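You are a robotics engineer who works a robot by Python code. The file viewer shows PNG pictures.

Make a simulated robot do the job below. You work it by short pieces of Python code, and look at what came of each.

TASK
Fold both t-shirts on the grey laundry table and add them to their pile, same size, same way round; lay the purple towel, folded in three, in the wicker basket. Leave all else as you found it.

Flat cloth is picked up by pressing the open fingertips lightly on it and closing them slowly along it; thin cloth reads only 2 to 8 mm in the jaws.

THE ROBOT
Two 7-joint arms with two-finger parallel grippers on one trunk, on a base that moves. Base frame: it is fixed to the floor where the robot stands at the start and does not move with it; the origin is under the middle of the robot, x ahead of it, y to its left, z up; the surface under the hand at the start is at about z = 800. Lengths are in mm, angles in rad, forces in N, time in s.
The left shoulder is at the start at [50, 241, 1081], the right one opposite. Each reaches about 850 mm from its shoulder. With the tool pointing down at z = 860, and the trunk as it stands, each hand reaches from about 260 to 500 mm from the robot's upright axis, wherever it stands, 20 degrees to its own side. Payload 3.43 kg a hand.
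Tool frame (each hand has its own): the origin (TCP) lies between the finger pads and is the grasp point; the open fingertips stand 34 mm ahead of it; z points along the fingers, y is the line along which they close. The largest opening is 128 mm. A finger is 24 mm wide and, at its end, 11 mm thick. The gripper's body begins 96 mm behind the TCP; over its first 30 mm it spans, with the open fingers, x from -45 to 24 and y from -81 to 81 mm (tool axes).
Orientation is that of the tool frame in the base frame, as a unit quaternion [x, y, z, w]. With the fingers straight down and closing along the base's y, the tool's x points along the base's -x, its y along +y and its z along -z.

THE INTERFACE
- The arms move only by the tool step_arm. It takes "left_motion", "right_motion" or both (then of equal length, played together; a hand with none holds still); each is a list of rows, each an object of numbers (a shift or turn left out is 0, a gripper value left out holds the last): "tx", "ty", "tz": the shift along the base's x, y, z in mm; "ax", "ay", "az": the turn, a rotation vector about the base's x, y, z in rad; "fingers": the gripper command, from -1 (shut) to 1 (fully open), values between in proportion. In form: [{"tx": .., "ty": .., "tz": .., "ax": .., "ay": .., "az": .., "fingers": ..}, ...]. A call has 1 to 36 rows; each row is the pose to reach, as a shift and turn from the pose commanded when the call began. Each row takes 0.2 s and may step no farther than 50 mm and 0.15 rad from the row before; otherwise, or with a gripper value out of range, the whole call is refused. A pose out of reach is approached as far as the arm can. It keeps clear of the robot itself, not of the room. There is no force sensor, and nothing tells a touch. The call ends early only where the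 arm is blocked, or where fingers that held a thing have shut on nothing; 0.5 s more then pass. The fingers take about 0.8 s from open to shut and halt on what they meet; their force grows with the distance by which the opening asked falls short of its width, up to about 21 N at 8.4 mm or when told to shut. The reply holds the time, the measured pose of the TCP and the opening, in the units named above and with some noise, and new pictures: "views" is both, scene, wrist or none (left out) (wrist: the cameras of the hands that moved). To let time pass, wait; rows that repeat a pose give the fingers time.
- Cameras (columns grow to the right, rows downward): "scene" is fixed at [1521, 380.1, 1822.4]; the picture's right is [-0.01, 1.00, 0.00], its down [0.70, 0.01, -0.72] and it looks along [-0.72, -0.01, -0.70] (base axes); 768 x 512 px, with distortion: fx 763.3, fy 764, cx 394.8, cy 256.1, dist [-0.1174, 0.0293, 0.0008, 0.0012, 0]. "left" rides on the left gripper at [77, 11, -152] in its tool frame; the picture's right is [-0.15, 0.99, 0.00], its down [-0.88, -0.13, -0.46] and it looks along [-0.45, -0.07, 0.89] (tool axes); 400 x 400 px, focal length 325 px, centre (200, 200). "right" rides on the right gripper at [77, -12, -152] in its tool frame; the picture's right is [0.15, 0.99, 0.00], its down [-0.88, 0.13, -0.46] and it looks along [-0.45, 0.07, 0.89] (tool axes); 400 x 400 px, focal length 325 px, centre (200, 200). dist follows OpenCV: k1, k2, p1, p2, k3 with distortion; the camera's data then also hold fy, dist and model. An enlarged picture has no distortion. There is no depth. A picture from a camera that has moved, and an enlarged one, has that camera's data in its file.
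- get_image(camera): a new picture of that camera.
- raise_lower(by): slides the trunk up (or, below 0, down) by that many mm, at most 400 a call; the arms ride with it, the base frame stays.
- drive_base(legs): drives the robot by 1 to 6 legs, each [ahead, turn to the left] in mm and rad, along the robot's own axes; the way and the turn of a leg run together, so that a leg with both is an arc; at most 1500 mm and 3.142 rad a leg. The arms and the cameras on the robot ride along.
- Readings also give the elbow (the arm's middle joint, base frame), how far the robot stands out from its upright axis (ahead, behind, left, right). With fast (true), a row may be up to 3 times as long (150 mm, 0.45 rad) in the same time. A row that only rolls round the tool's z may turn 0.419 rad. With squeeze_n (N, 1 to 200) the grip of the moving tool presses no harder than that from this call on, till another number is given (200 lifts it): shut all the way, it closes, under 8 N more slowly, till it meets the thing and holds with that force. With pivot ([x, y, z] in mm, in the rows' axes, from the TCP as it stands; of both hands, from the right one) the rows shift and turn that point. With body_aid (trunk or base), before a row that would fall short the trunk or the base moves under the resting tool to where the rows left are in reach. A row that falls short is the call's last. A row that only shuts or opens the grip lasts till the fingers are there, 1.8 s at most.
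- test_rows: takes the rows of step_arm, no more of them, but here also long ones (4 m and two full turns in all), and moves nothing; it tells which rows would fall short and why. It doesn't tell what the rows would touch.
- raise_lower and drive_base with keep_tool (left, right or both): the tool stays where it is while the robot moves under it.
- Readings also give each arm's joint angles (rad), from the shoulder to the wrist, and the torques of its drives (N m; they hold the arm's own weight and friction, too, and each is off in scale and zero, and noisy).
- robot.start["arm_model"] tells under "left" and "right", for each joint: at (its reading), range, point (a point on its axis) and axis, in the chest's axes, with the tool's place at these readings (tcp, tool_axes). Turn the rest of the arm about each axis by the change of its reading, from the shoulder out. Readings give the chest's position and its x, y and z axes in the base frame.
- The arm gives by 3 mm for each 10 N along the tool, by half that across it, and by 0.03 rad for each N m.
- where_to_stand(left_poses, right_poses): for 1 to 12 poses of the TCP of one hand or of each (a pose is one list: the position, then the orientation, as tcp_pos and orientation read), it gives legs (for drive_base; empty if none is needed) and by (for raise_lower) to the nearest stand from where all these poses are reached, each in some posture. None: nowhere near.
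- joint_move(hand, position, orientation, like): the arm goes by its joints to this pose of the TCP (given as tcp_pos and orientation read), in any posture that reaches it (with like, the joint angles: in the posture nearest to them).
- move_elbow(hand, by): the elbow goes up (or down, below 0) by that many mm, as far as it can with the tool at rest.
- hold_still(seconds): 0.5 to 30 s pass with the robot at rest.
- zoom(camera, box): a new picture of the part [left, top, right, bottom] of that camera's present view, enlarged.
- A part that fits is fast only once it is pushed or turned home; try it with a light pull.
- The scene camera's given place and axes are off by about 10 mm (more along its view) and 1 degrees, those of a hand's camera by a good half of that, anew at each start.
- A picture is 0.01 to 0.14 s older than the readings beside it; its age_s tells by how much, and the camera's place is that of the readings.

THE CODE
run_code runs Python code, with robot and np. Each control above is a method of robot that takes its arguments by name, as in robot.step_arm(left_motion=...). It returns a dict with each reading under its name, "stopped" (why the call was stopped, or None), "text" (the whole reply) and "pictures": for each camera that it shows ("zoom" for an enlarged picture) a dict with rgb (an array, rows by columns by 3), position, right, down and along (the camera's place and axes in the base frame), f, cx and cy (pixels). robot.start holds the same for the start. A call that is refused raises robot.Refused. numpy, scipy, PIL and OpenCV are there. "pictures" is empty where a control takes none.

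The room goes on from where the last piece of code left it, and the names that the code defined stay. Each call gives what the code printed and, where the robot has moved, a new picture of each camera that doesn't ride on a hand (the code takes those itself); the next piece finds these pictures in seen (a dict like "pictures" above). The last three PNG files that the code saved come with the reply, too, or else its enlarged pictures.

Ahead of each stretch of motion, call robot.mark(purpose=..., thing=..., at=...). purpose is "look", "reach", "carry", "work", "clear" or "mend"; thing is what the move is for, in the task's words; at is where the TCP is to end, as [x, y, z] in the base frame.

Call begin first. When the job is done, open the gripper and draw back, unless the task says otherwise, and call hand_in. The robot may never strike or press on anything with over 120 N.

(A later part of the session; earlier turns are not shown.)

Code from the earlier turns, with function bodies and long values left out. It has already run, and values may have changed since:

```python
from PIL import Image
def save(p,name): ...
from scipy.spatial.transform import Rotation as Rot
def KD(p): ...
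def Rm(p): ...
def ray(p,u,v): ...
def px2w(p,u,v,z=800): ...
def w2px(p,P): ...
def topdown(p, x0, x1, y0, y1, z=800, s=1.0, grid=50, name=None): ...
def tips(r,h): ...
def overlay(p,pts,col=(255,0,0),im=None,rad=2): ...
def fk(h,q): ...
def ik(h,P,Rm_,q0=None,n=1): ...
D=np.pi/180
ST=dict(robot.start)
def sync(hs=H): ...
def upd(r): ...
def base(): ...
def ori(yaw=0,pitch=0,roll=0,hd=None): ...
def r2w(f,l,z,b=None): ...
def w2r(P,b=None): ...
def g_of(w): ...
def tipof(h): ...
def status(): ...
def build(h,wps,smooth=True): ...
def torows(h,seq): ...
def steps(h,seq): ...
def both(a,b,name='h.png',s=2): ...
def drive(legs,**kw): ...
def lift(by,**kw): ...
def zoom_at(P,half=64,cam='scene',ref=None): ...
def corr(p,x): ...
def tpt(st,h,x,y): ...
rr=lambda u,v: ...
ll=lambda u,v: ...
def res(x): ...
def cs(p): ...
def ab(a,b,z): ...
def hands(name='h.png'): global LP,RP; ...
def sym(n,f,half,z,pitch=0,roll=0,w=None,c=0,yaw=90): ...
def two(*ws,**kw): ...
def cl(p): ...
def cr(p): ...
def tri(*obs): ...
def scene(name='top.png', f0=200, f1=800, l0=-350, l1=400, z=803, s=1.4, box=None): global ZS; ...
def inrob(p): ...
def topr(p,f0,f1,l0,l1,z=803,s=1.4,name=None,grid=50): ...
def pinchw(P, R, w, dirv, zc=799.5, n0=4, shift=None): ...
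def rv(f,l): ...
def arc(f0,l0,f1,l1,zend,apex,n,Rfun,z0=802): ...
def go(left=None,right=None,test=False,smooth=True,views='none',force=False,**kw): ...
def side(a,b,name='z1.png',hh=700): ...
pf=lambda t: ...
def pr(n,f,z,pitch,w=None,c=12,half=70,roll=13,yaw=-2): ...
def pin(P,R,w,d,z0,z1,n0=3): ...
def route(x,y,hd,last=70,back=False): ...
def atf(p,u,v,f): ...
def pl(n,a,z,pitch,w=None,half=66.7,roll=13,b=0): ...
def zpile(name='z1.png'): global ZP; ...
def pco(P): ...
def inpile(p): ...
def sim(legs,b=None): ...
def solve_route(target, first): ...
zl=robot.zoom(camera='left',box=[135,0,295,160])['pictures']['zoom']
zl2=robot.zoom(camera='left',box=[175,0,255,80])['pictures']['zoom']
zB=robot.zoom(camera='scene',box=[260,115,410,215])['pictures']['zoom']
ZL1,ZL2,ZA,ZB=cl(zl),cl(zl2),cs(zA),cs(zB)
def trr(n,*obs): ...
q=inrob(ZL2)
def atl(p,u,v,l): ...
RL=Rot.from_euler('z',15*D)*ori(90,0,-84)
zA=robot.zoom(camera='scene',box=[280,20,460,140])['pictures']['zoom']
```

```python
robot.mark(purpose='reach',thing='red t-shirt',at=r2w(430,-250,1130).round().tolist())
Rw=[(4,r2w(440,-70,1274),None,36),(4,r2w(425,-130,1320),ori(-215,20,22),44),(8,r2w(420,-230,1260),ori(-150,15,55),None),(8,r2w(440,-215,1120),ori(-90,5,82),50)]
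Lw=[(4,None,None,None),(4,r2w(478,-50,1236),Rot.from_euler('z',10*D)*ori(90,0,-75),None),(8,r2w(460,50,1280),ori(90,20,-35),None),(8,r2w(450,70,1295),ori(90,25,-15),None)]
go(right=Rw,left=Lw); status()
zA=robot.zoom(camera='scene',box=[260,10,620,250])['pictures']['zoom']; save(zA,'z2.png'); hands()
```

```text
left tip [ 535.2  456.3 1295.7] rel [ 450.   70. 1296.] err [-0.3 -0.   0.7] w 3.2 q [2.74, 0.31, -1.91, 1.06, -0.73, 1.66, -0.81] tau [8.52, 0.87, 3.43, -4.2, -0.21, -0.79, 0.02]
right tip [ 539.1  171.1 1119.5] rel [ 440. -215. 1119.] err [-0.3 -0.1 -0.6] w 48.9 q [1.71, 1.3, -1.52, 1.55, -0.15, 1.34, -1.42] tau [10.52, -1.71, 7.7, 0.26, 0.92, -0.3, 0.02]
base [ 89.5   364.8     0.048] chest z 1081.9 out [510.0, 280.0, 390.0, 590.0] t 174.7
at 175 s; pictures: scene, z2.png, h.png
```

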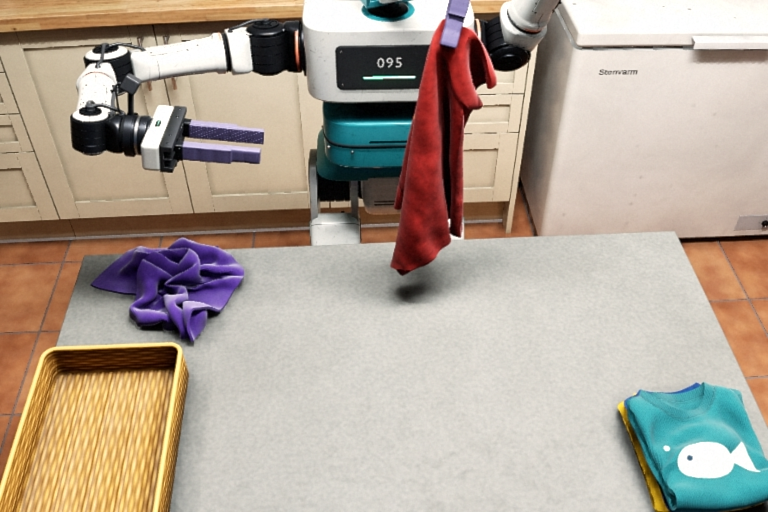

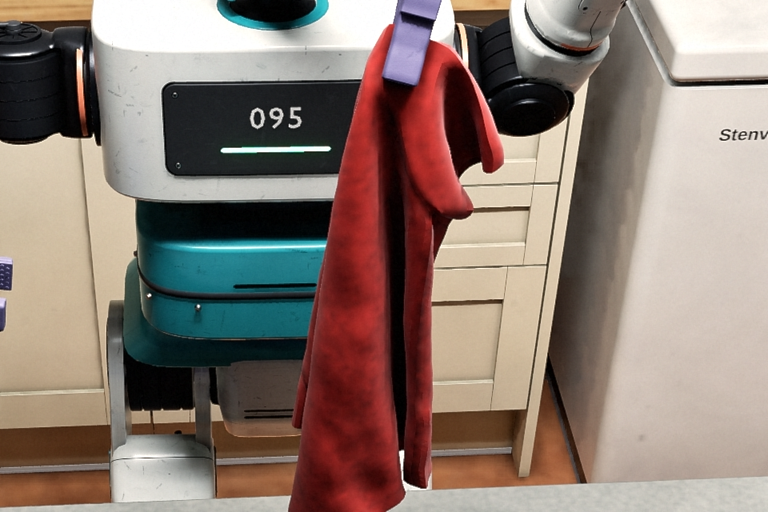

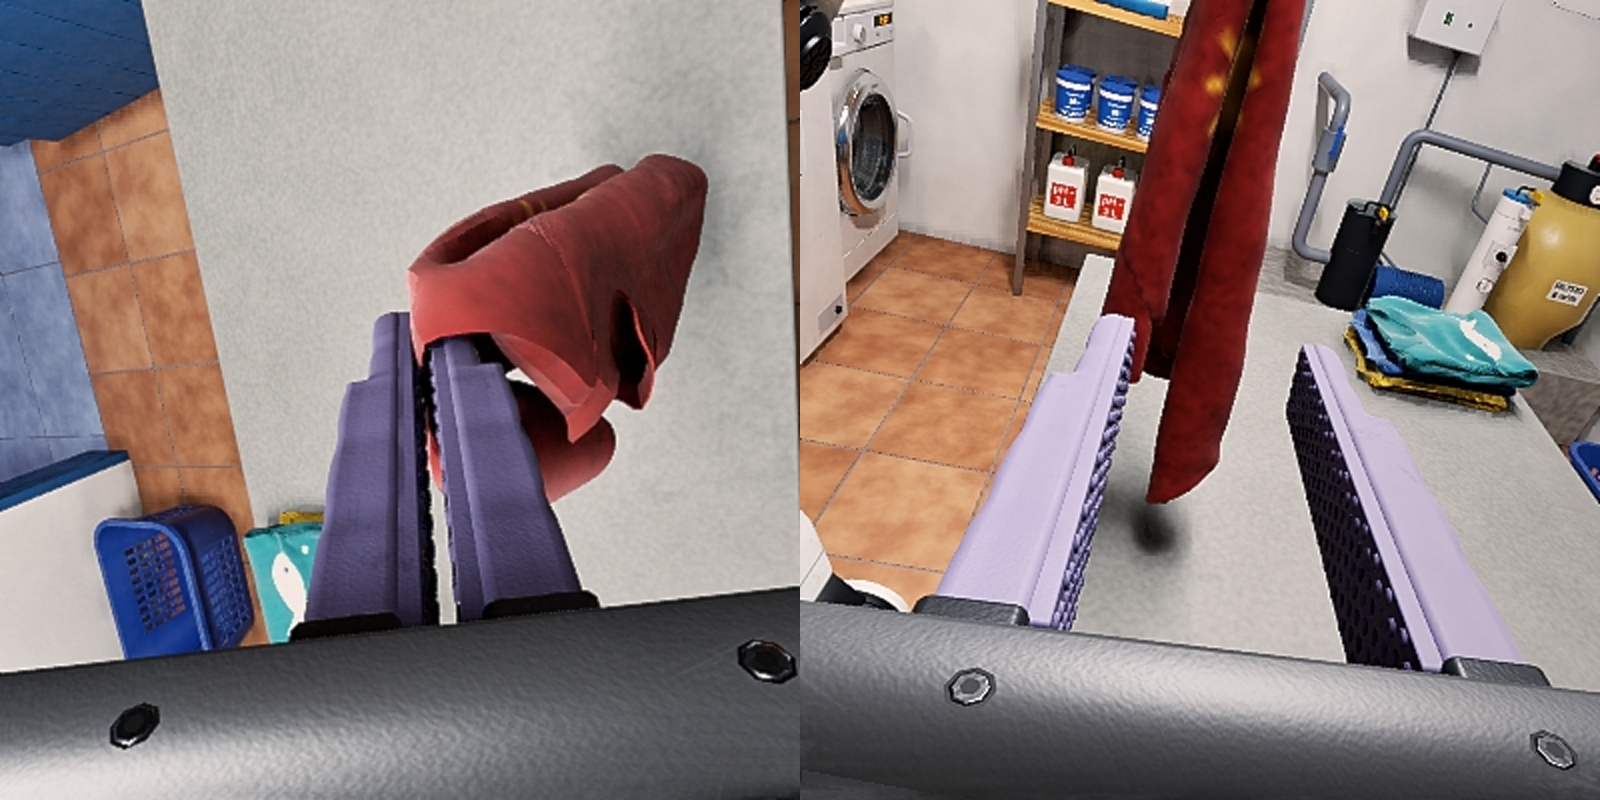

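```python
robot.mark(purpose='work',thing='red t-shirt',at=r2w(455,75,1330).round().tolist())
go(left=[(14,r2w(455,70,1295),ori(205,25,-15),None)],right=[(14,r2w(450,-170,1075),ori(-90,0,84),50)]); status()
zA=robot.zoom(camera='scene',box=[300,10,600,210])['pictures']['zoom']; save(zA,'z2.png'); hands()
```

```text
left tip [ 540.3  456.8 1295.1] rel [ 455.   70. 1295.] err [-0.3  0.1  0.1] w 3.2 q [2.76, 0.29, -1.98, 1.05, -0.68, 1.64, 1.16] tau [9.26, 0.07, 3.16, -4.32, -0.26, -0.7, 0.07]
right tip [ 547.   216.8 1074.7] rel [ 450. -170. 1075.] err [-0.3  0.2 -0.2] w 48.9 q [1.65, 1.25, -1.6, 1.63, -0.11, 1.2, -1.48] tau [10.57, -0.81, 7.87, -0.1, 1.01, -0.1, -0.06]
base [ 89.5   364.8     0.048] chest z 1081.5 out [520.0, 280.0, 390.0, 590.0] t 178.7
at 179 s; pictures: scene, z2.png, h.png
```

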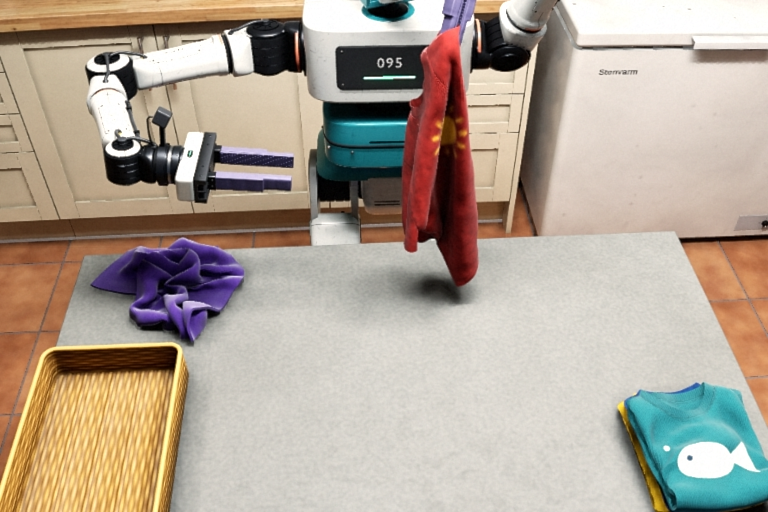

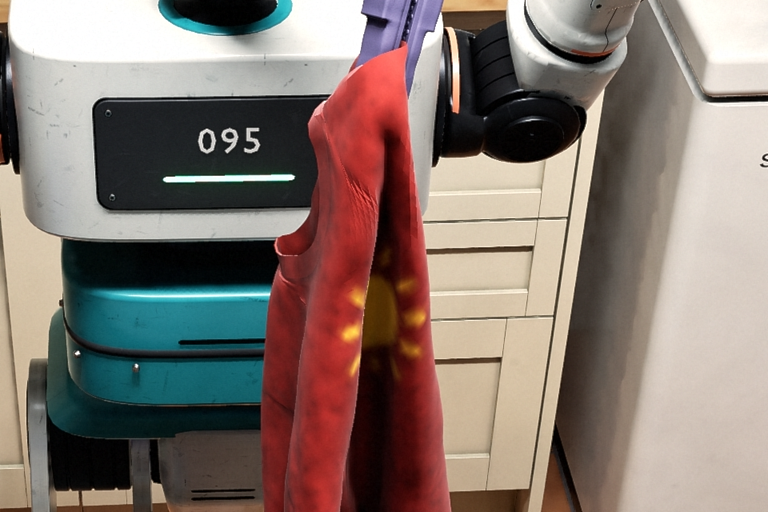

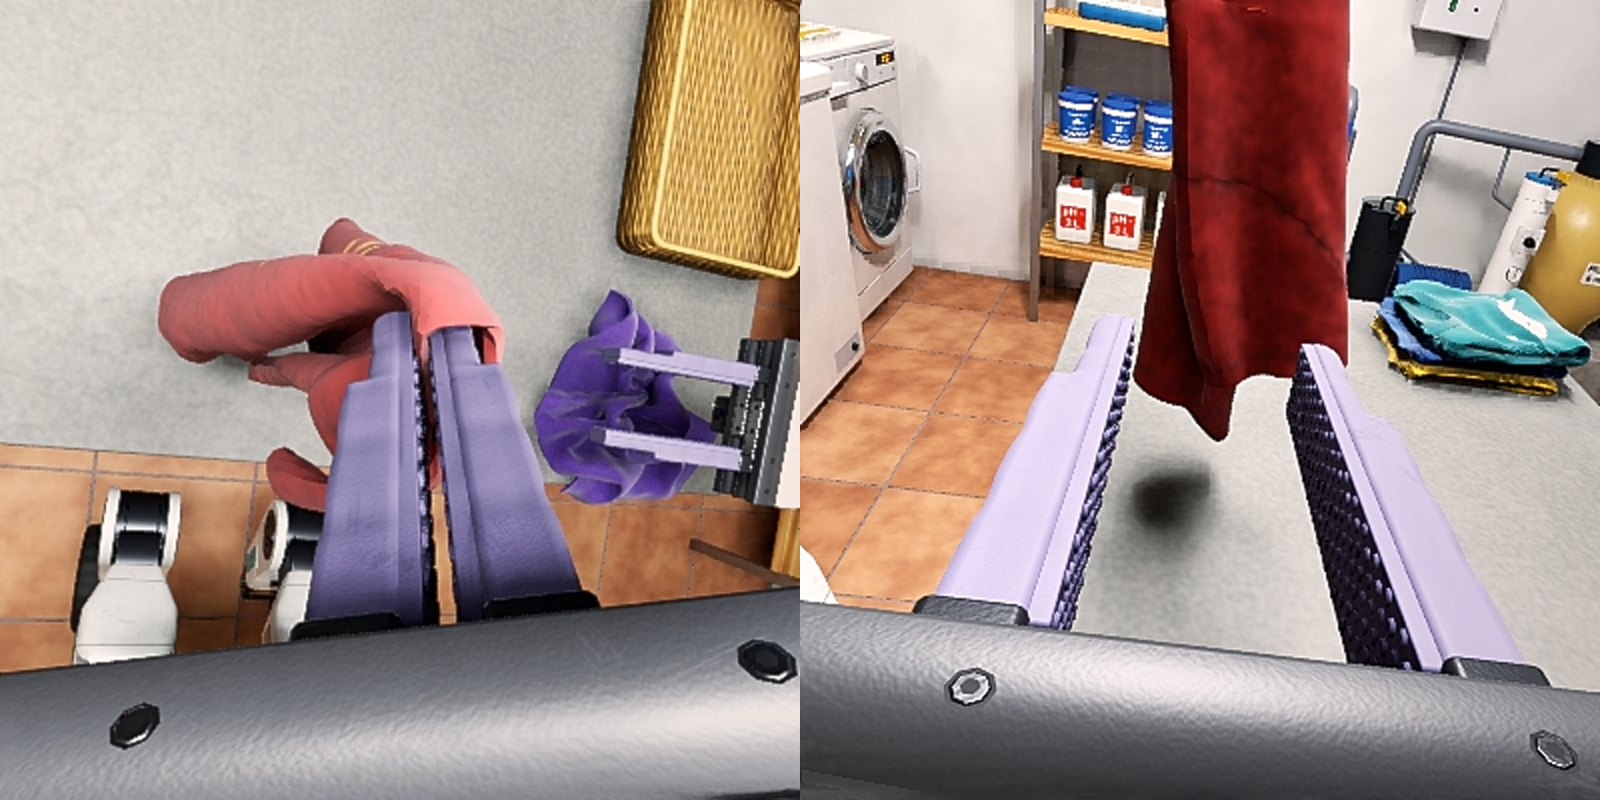

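```python
zr=robot.zoom(camera='right',box=[160,0,300,140])['pictures']['zoom']; zA=robot.zoom(camera='scene',box=[370,105,490,185])['pictures']['zoom']
side(zr,zA,'z1.png',800)
ZR,ZA=cr(zr),cs(zA)
# heights of the right camera's rays along the seam, and their traces in the scene zoom
im=np.ascontiguousarray(zA['rgb']).copy()
for uv,c in (((1176,178),(0,255,0)),((1210,180),(0,255,255)),((1260,188),(255,255,255)),((1300,222),(255,0,255))):
    p=cr(RP); r=ray(p,*rr(*uv)); pts=[np.array(p['position'])+r*t for t in np.arange(330,430,4)]
    overlay(ZA,pts,c,im,1)
Image.fromarray(im).save('z2.png')
```

```text
at 181 s; pictures: z1.png, z2.png
```

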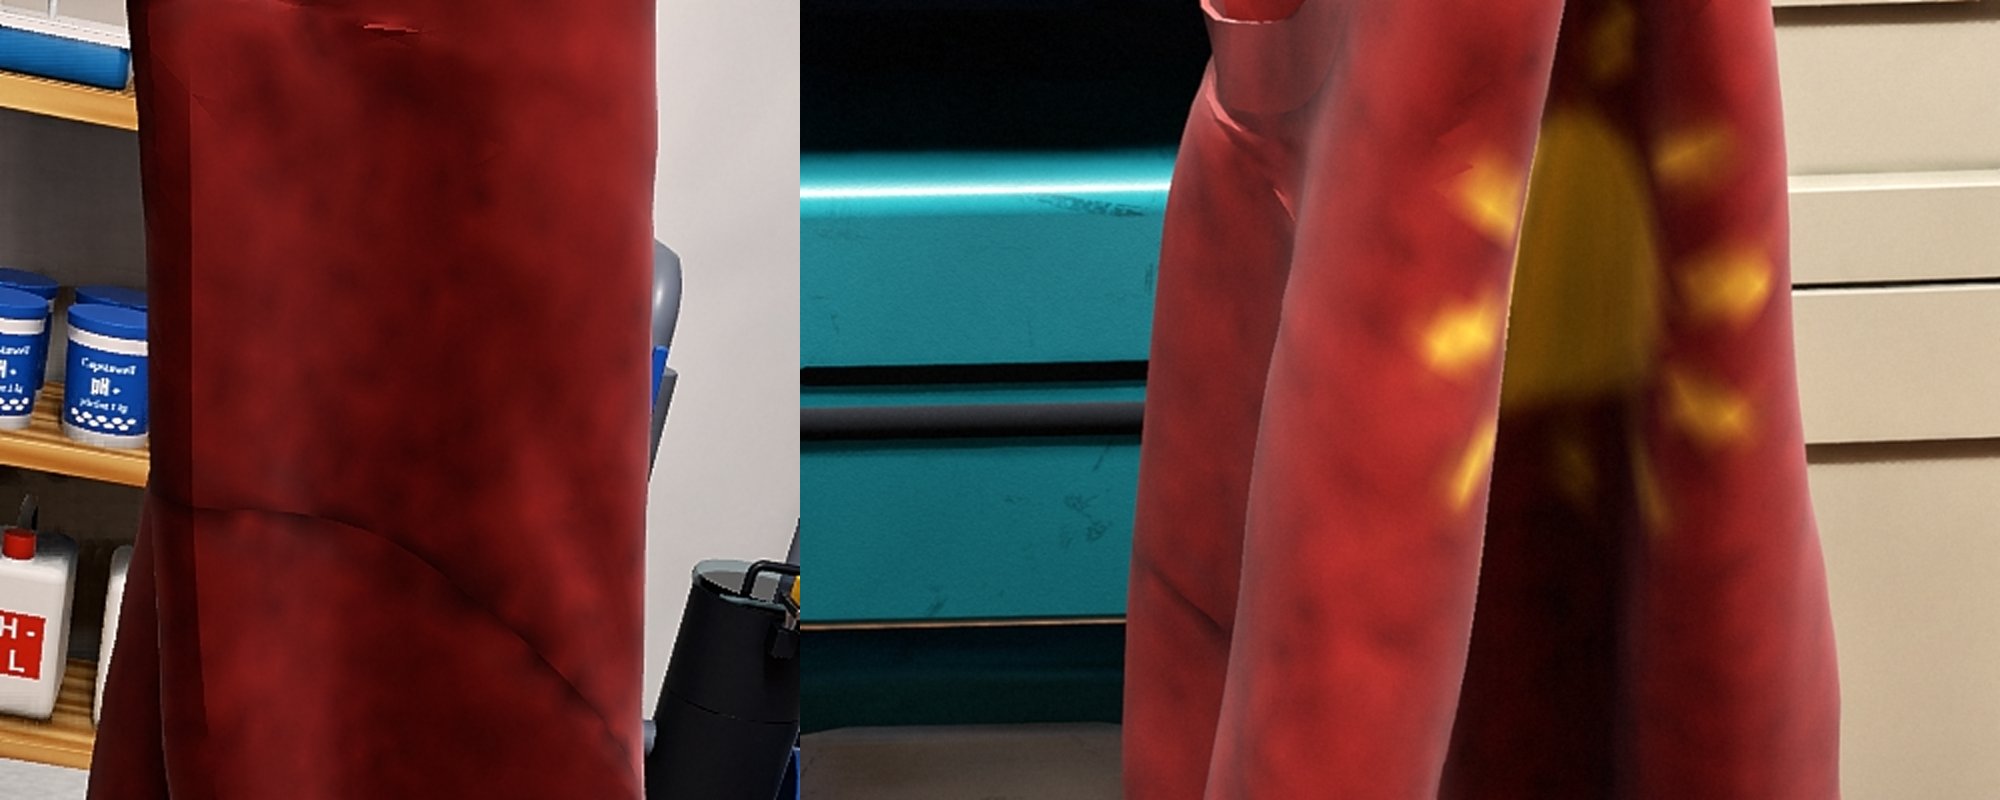

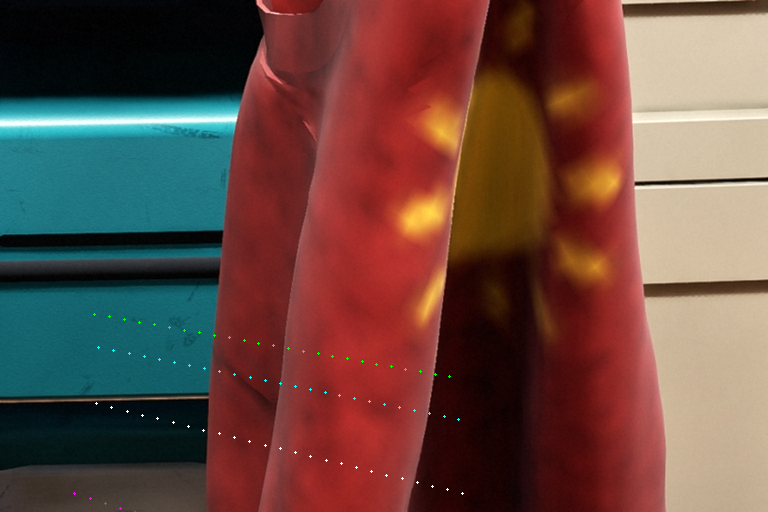

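```python
p=cr(RP)
P1=trr('P1',(p,rr(1190,179)),(ZA,(216,354))); P2=trr('P2',(p,rr(1210,180)),(ZA,(235,375))); P3=trr('P3',(p,rr(1228,181)),(ZA,(272,405)))
q=inrob(p); print([atl(q,*rr(1174,177),l).round().tolist() for l in (20,30,40)],[atl(q,*rr(1171,100),l).round().tolist() for l in (20,30,40)])
e=w2r(P1)
for an in (-25,-35,-45):
    RRr=Rot.from_euler('z',an*D)*ori(-90,0,84); d=RRr.apply([0,0,1])
    print(an,end=' '); go(right=[(6,P1-d*60,RRr,56),(4,P1+d*28,RRr,None)],test=True)
```

```text
P1 [ 435.   11. 1081.] [np.float64(0.5), np.float64(0.5)]
P2 [ 446.   15. 1082.] [np.float64(0.1), np.float64(0.1)]
P3 [ 456.   24. 1080.] [np.float64(0.5), np.float64(0.5)]
[[426.0, 20.0, 1079.0], [426.0, 30.0, 1076.0], [426.0, 40.0, 1074.0]] [[420.0, 20.0, 1116.0], [419.0, 30.0, 1115.0], [419.0, 40.0, 1113.0]]
-25 TEST n 10 every row is in reach
-35 TEST n 10 right hand would fall short: row 6, 7, 8 (row 6: joint 4 at its end (1 is at the shoulder); short by 18.0 mm and 0.087 rad; another posture of the arm reaches the last pose; with body_aid the robot looks for a place from which the rows are in reach)
-45 TEST n 10 right hand would fall short: row 5, 6, 7, 8, 9, 10 (row 5: joint 4 at its end (1 is at the shoulder); short by 25.0 mm and 0.14 rad; another posture of the arm reaches the last pose; with body_aid the robot looks for a place from which the rows are in reach)
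at 181 s; pictures: scene
```

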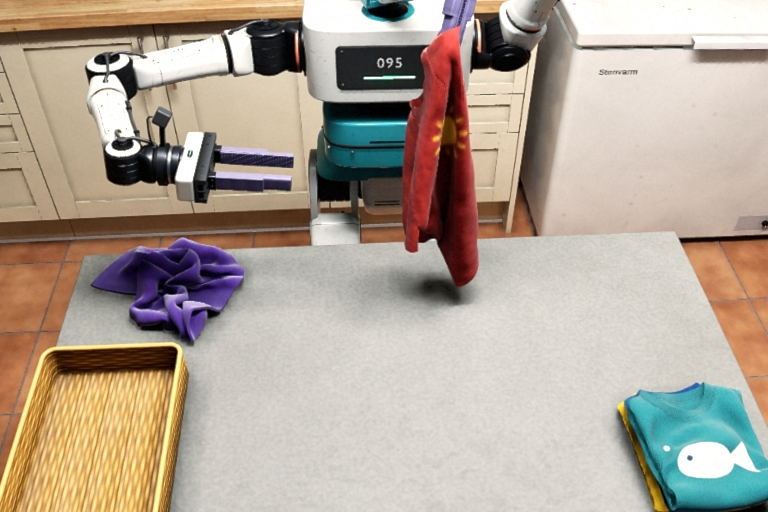

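```python
RRr=Rot.from_euler('z',-22*D)*ori(-90,0,84); d=RRr.apply([0,0,1]); E=r2w(481,20,1082)
robot.mark(purpose='reach',thing='red t-shirt',at=(E-d*10).round().tolist())
go(left=[(8,r2w(480,80,1295),ori(235,25,-15),None),(3,None,None,None)],right=[(11,E-d*75,RRr,56)]); status()
zA=robot.zoom(camera='scene',box=[350,95,530,215])['pictures']['zoom']; save(zA,'z2.png'); hands()
```

```text
left tip [ 564.8  466.9 1295.3] rel [ 480.   79. 1295.] err [-0.4 -0.8  0.2] w 3.2 q [2.74, 0.26, -2.07, 0.96, -0.63, 1.62, 1.59] tau [9.75, 0.98, 2.91, -4.45, -0.21, -0.68, 0.08]
right tip [ 544.7  337.4 1090.1] rel [ 453.  -49. 1090.] err [ 0.4 -0.   0.3] w 54.9 q [1.8, 1.25, -1.69, 2.2, -0.4, 0.28, -1.06] tau [8.94, -1.7, 7.7, -0.52, 0.33, -0.44, -0.08]
base [ 89.5   364.8     0.048] chest z 1081.5 out [500.0, 280.0, 380.0, 590.0] t 183.6
at 184 s; pictures: scene, z2.png, h.png
```

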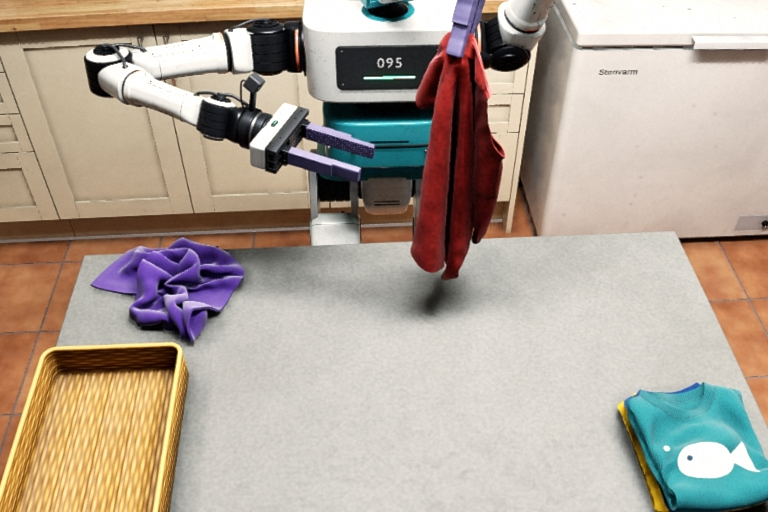

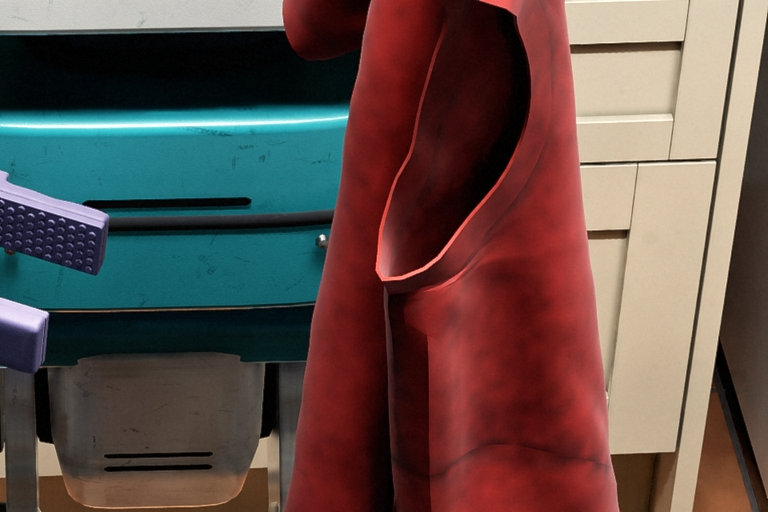

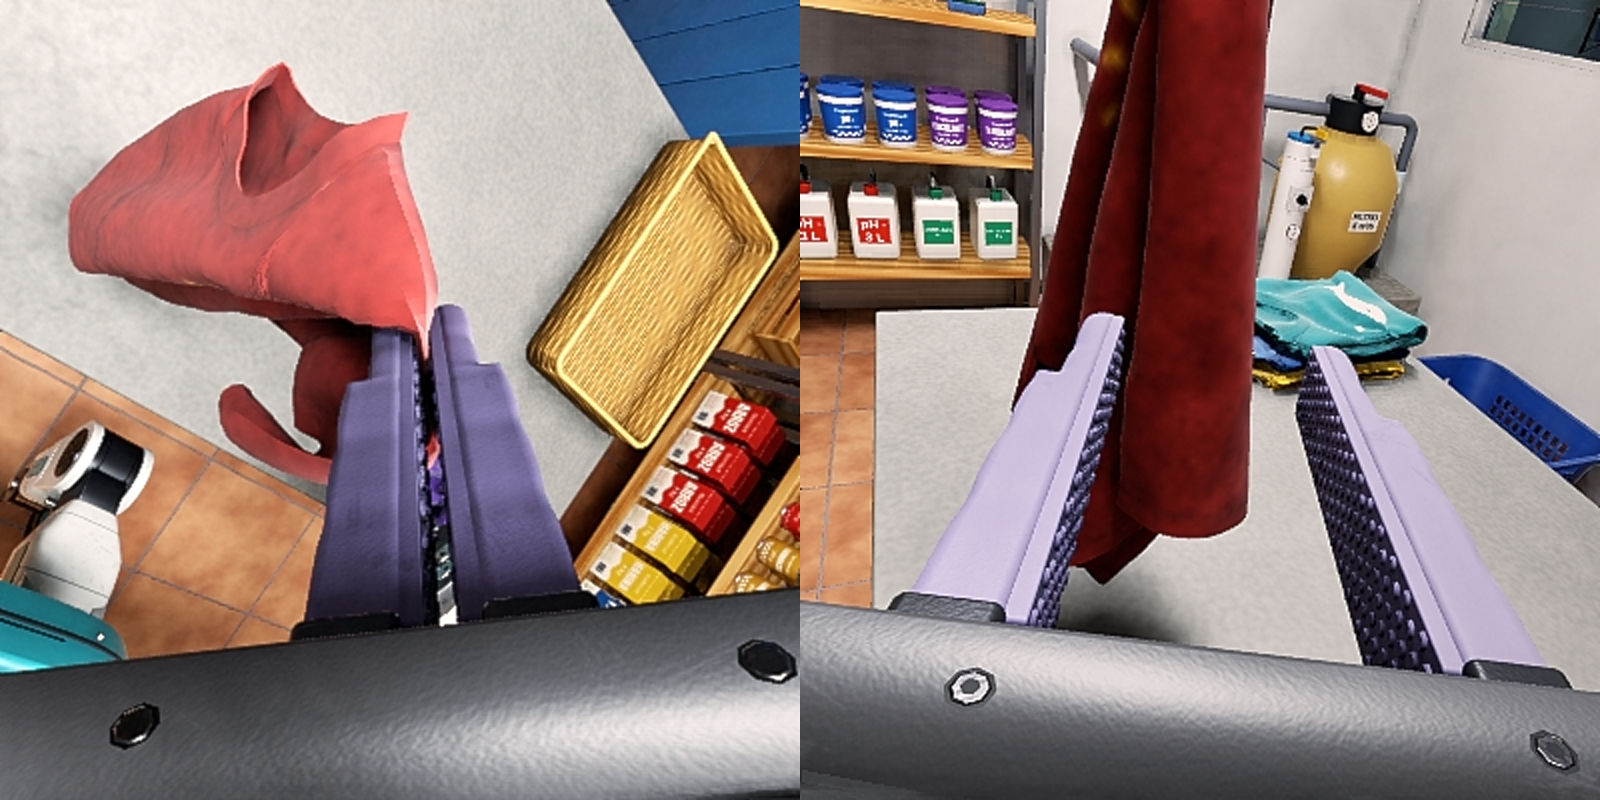

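```python
upd(robot.hold_still(seconds=2.0))
zA=robot.zoom(camera='scene',box=[330,10,630,210])['pictures']['zoom']; save(zA,'z2.png'); hands()
```

```text
at 188 s; pictures: scene, z2.png, h.png
```

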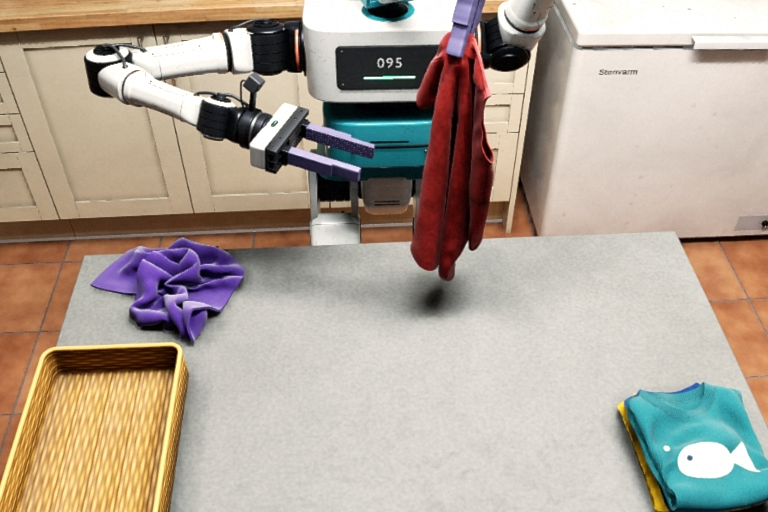

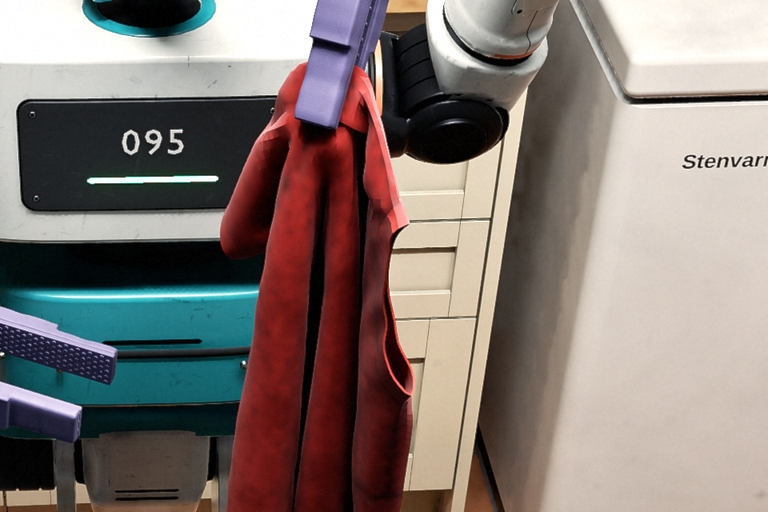

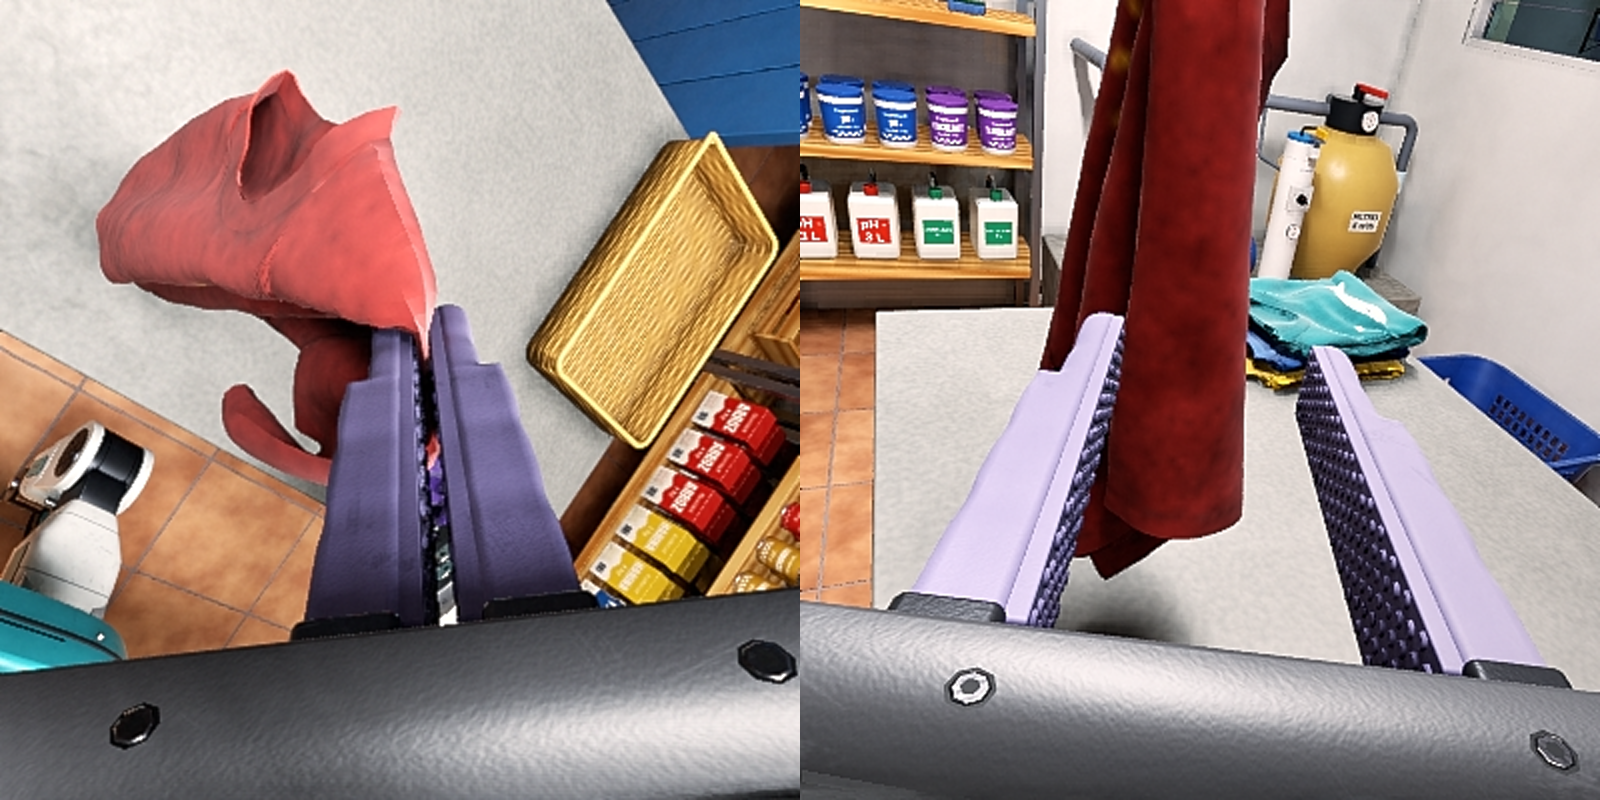

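```python
ZA=cs(zA); A=cl(LP)
Pc=trr('tipR',(A,ll(286,71)),(ZA,(412,395))); trr('tipL',(A,ll(397,108)),(ZA,(409,224))); trr('front',(A,ll(240,197)),(ZA,(390,300)))
robot.mark(purpose='work',thing='red t-shirt',at=r2w(470,130,1320).round().tolist())
Lw=[(8,r2w(480,100,1285),ori(175,18,-22),None),(7,r2w(480,110,1280),ori(120,12,-27),None),(3,None,None,None)]
Rw=[(8,r2w(440,-90,1075),Rot.from_euler('z',-15*D)*ori(-90,0,84),56)]
go(left=Lw,right=Rw); upd(robot.hold_still(seconds=1.0)); status()
zA=robot.zoom(camera='scene',box=[330,30,630,230])['pictures']['zoom']; save(zA,'z2.png'); hands()
```

```text
tipR [ 554.  132. 1160.] [np.float64(1.5), np.float64(1.5)]
tipL [ 536.  120. 1266.] [np.float64(3.6), np.float64(3.6)]
front [ 496.  123. 1188.] [np.float64(2.5), np.float64(2.5)]
left tip [ 563.6  497.9 1280.3] rel [ 480.  110. 1280.] err [-0.   0.2  0.3] w 3.2 q [2.46, 0.38, -1.68, 0.8, -0.76, 1.85, -0.38] tau [12.26, -1.29, 4.16, -2.12, 0.22, -0.64, 0.03]
right tip [ 533.3  295.9 1075.1] rel [ 440.  -90. 1075.] err [-0.2 -0.1  0. ] w 54.9 q [1.67, 1.34, -1.61, 2.09, -0.21, 0.57, -1.33] tau [9.22, -1.46, 7.47, -0.09, 0.56, -0.26, -0.04]
base [ 89.5   364.8     0.048] chest z 1081.8 out [520.0, 280.0, 400.0, 600.0] t 193.0
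at 193 s; pictures: scene, z2.png, h.png
```

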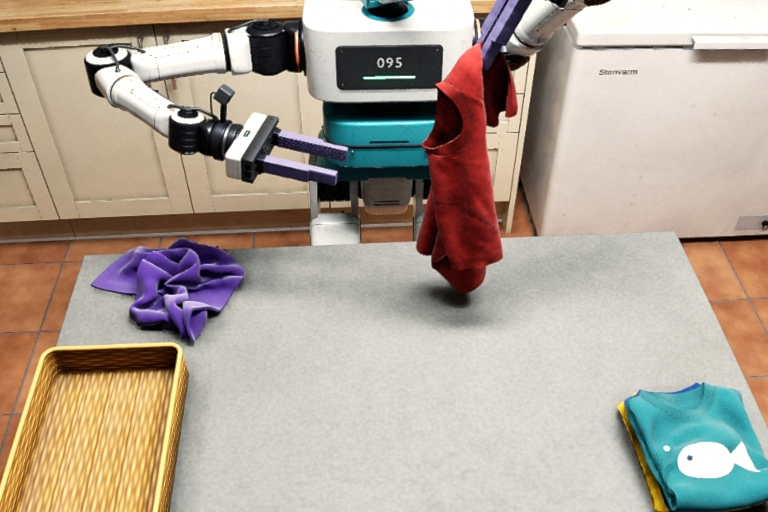

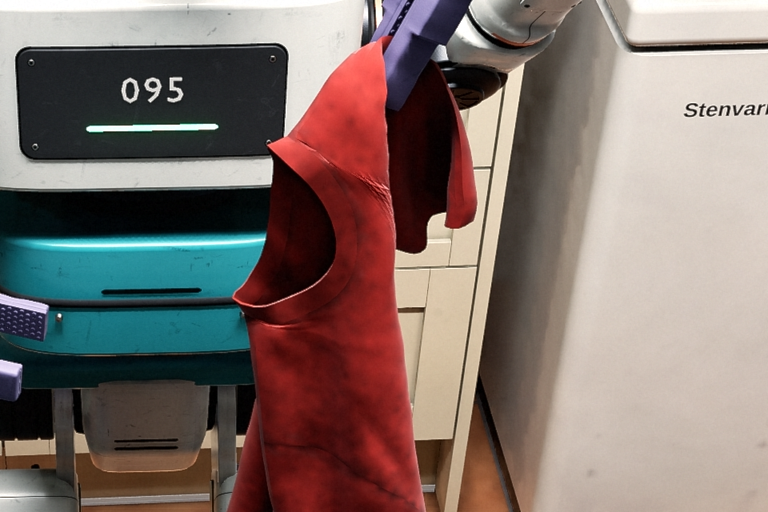

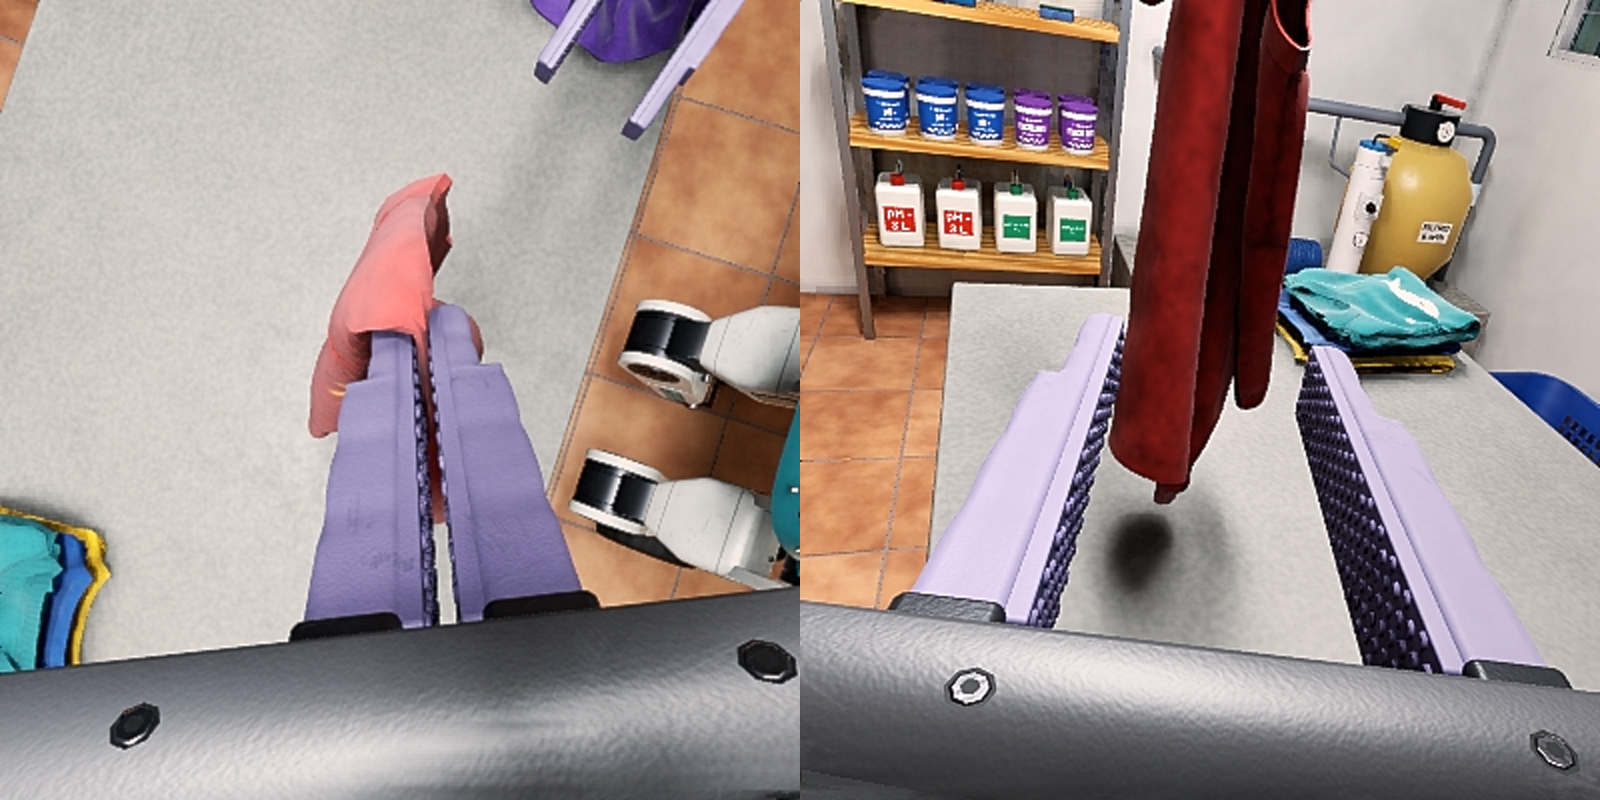

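```python
zr=robot.zoom(camera='right',box=[160,10,320,170])['pictures']['zoom']; zA=robot.zoom(camera='scene',box=[395,130,530,220])['pictures']['zoom']
side(zr,zA,'z1.png',800); ZR,ZA=cr(zr),cs(zA)
im=np.ascontiguousarray(zr['rgb']).copy()
```

```text
at 194 s; pictures: z1.png
```

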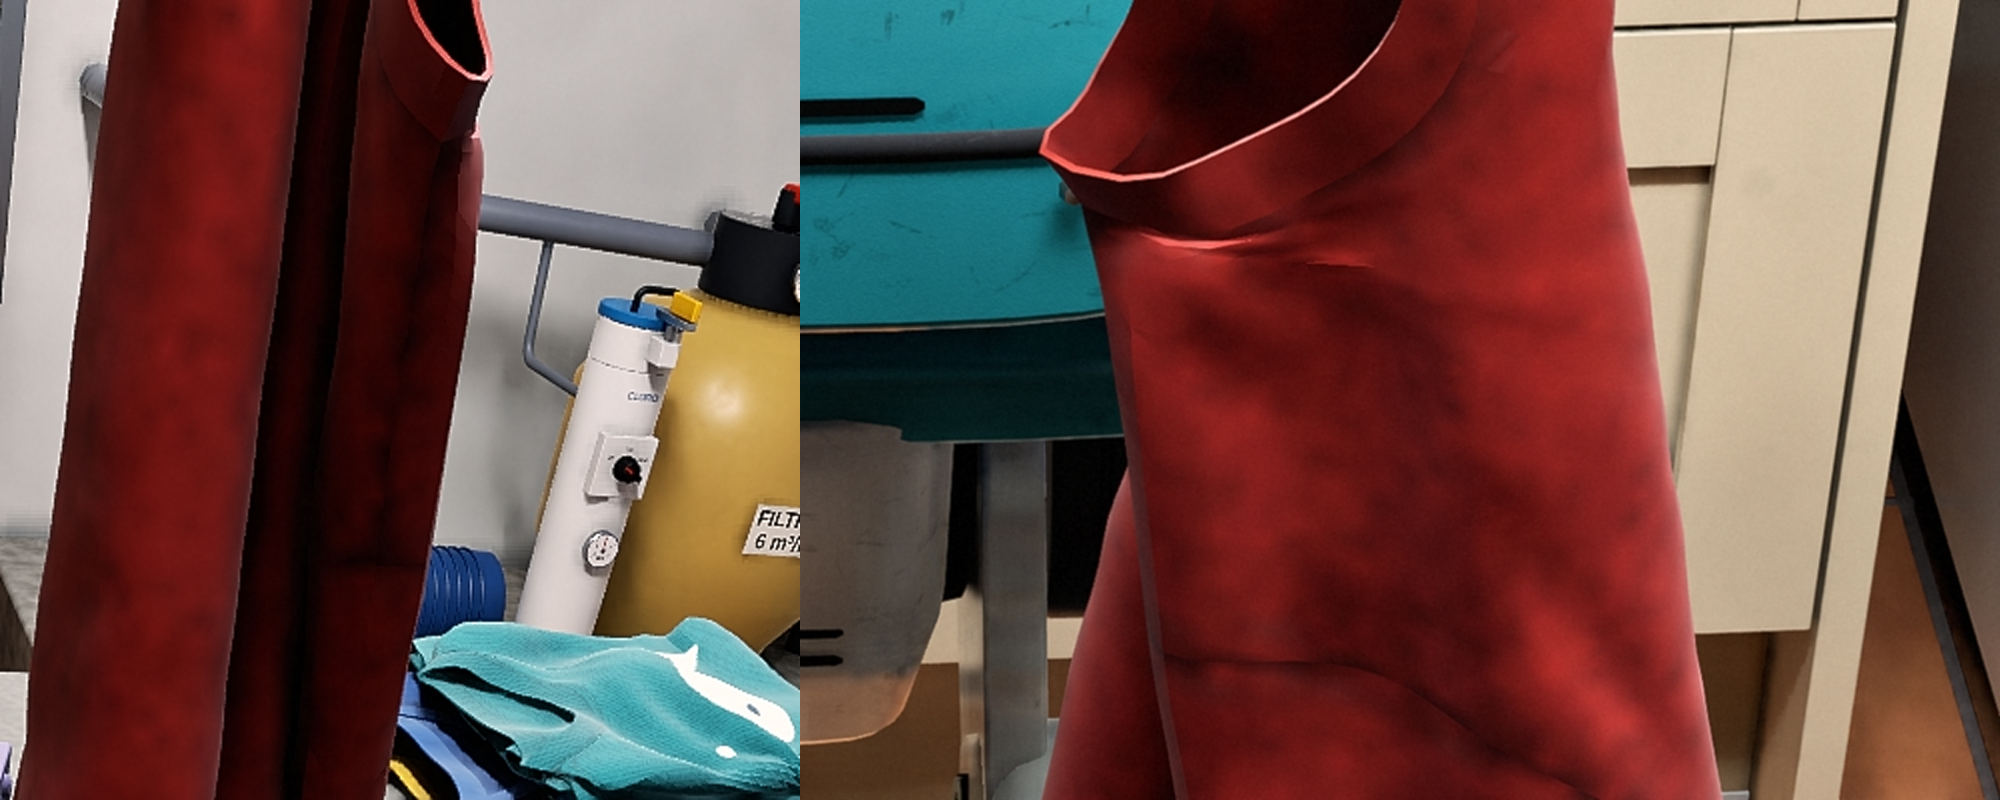

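```python
E=trr('seam',(ZR,(200,282.5)),(ZA,(229,419))); T=trr('tip',(ZR,(242,39)),(ZA,(156,97)))
q=inrob(ZR); e=w2r(E); print('sheet back',atl(q,155,282,e[1]+15).round(),'front',atl(q,211,283,e[1]+5).round(),'body roll',atl(q,120,282,e[1]).round())
RRr=Rot.from_euler('z',-10*D)*ori(-90,0,84); d=RRr.apply([0,0,1]); yv=RRr.apply([0,1,0]); print(w2r(d+np.r_[base()[:2],0]).round(2),yv.round(2))
G=E+np.array([0,0,4])
robot.mark(purpose='reach',thing='red t-shirt',at=G.round().tolist())
go(right=[(5,G-d*35+yv*1,RRr,50),(4,G+d*28+yv*1,RRr,None)]); hands(); status()
```

```text
seam [ 519.   57. 1059.] [np.float64(2.0), np.float64(2.0)]
tip [ 502.   34. 1154.] [np.float64(0.6), np.float64(0.6)]
sheet back [ 503.   72. 1054.] front [ 525.   62. 1059.] body roll [ 483.   57. 1059.]
[ 0.17  0.98 -0.1 ] [ 0.99 -0.13  0.  ]
left tip [ 563.6  497.6 1280.2] rel [ 480.  110. 1280.] err [-0.  -0.1  0.2] w 3.2 q [2.46, 0.37, -1.68, 0.79, -0.76, 1.85, -0.38] tau [11.78, -0.92, 4.09, -2.26, 0.2, -0.62, 0.05]
right tip [ 609.6  474.  1059.8] rel [ 525.   84. 1060.] err [-0.1 -0.2 -0.1] w 50.1 q [1.62, 0.68, -1.61, 1.69, -0.21, 0.41, -1.35] tau [15.23, -0.55, 8.25, 0.14, 0.43, -0.28, 0.0]
base [ 89.5   364.8     0.048] chest z 1080.2 out [570.0, 280.0, 400.0, 480.0] t 196.2
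at 196 s; pictures: scene, h.png
```

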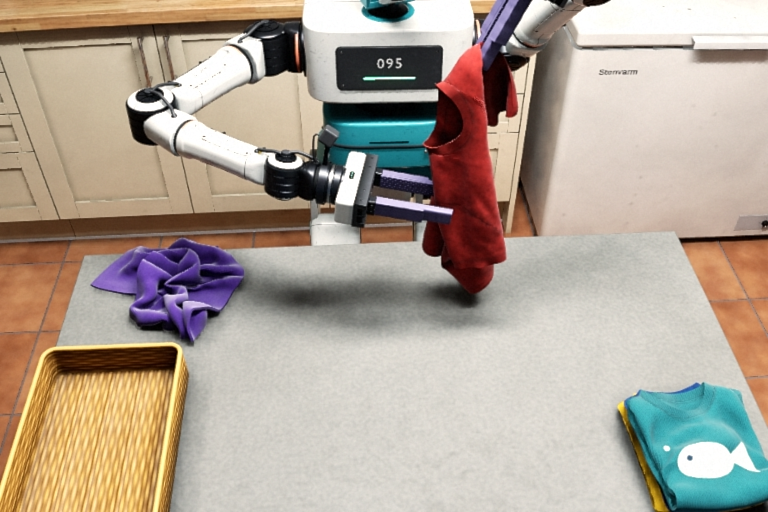

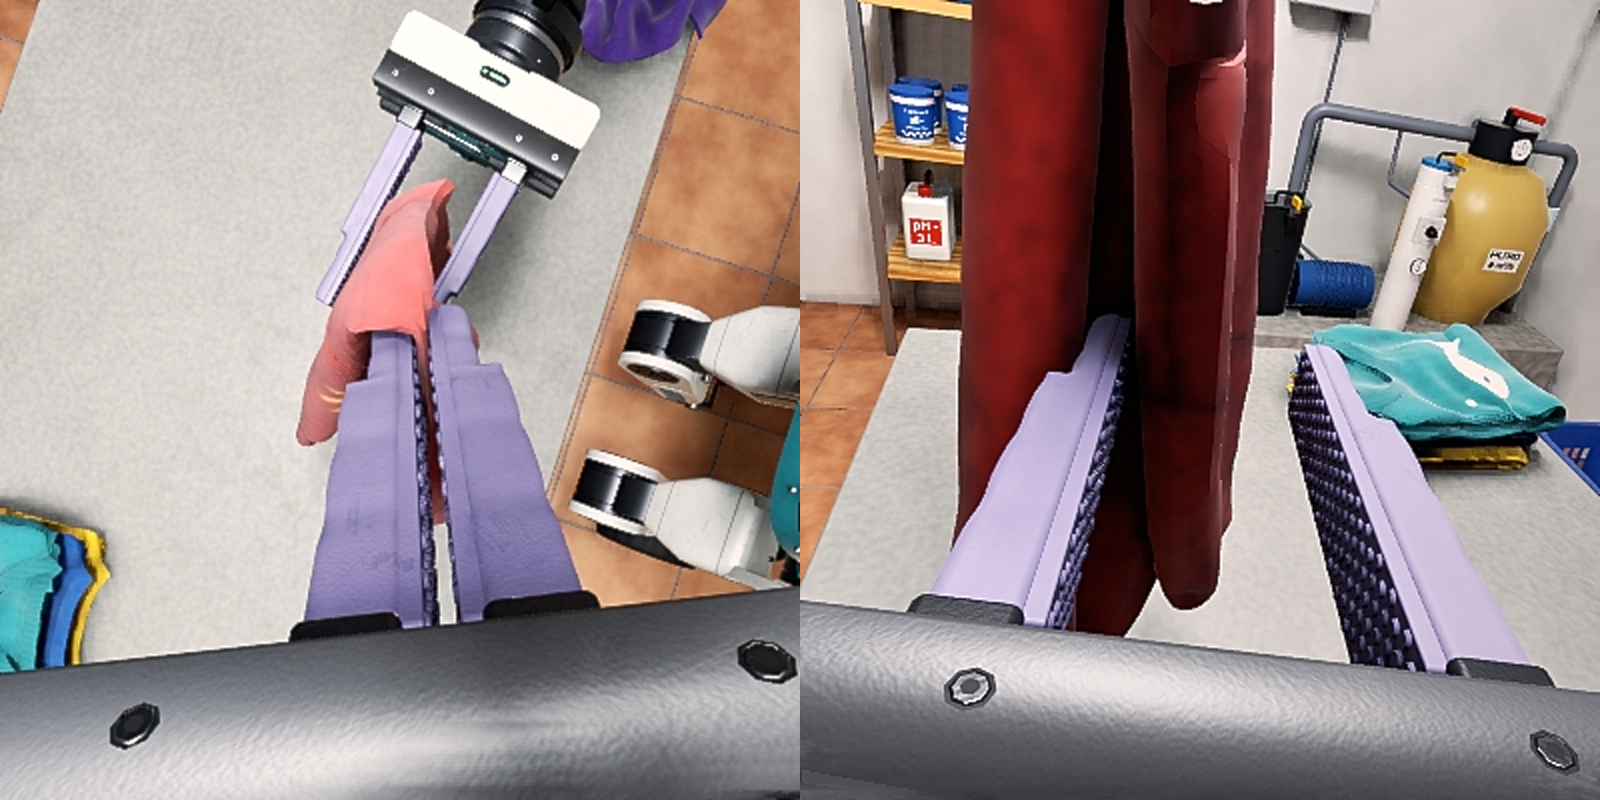

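```python
go(right=[(5,G+d*30-yv*3,RRr,0),(2,None,None,None)],smooth=False); print(ST['right_grip_width'])
robot.mark(purpose='work',thing='red t-shirt',at=r2w(380,-115,1260).round().tolist())
Lw=[(6,r2w(460,125,1260),ori(108,10,-24),None),(8,r2w(380,136,1225),ori(90,5,-18),None)]
Rw=[(6,r2w(480,-30,1130),ori(-92,5,55),None),(8,r2w(380,-116,1225),ori(-90,5,18),None)]
go(left=Lw,right=Rw); status()
zA=robot.zoom(camera='scene',box=[220,40,580,280])['pictures']['zoom']; save(zA,'z2.png'); hands()
```

```text
2.7
left tip [ 462.6  518.6 1225.1] rel [ 380.  136. 1225.] err [ 0.2 -0.2  0.1] w 3.2 q [2.51, 0.61, -1.61, 1.33, -0.73, 1.89, -0.58] tau [9.46, -2.44, 4.69, -3.29, 0.08, -0.3, 0.01]
right tip [ 474.7  266.2 1224.8] rel [ 380. -117. 1225.] err [-0.1 -1.1 -0.2] w 2.7 q [2.71, 0.53, -1.95, 1.32, -0.53, 1.74, -0.71] tau [9.24, -2.52, 5.23, -4.01, 0.25, -0.39, -0.1]
base [ 89.5   364.8     0.048] chest z 1081.9 out [440.0, 280.0, 470.0, 450.0] t 203.1
at 204 s; pictures: scene, z2.png, h.png
```

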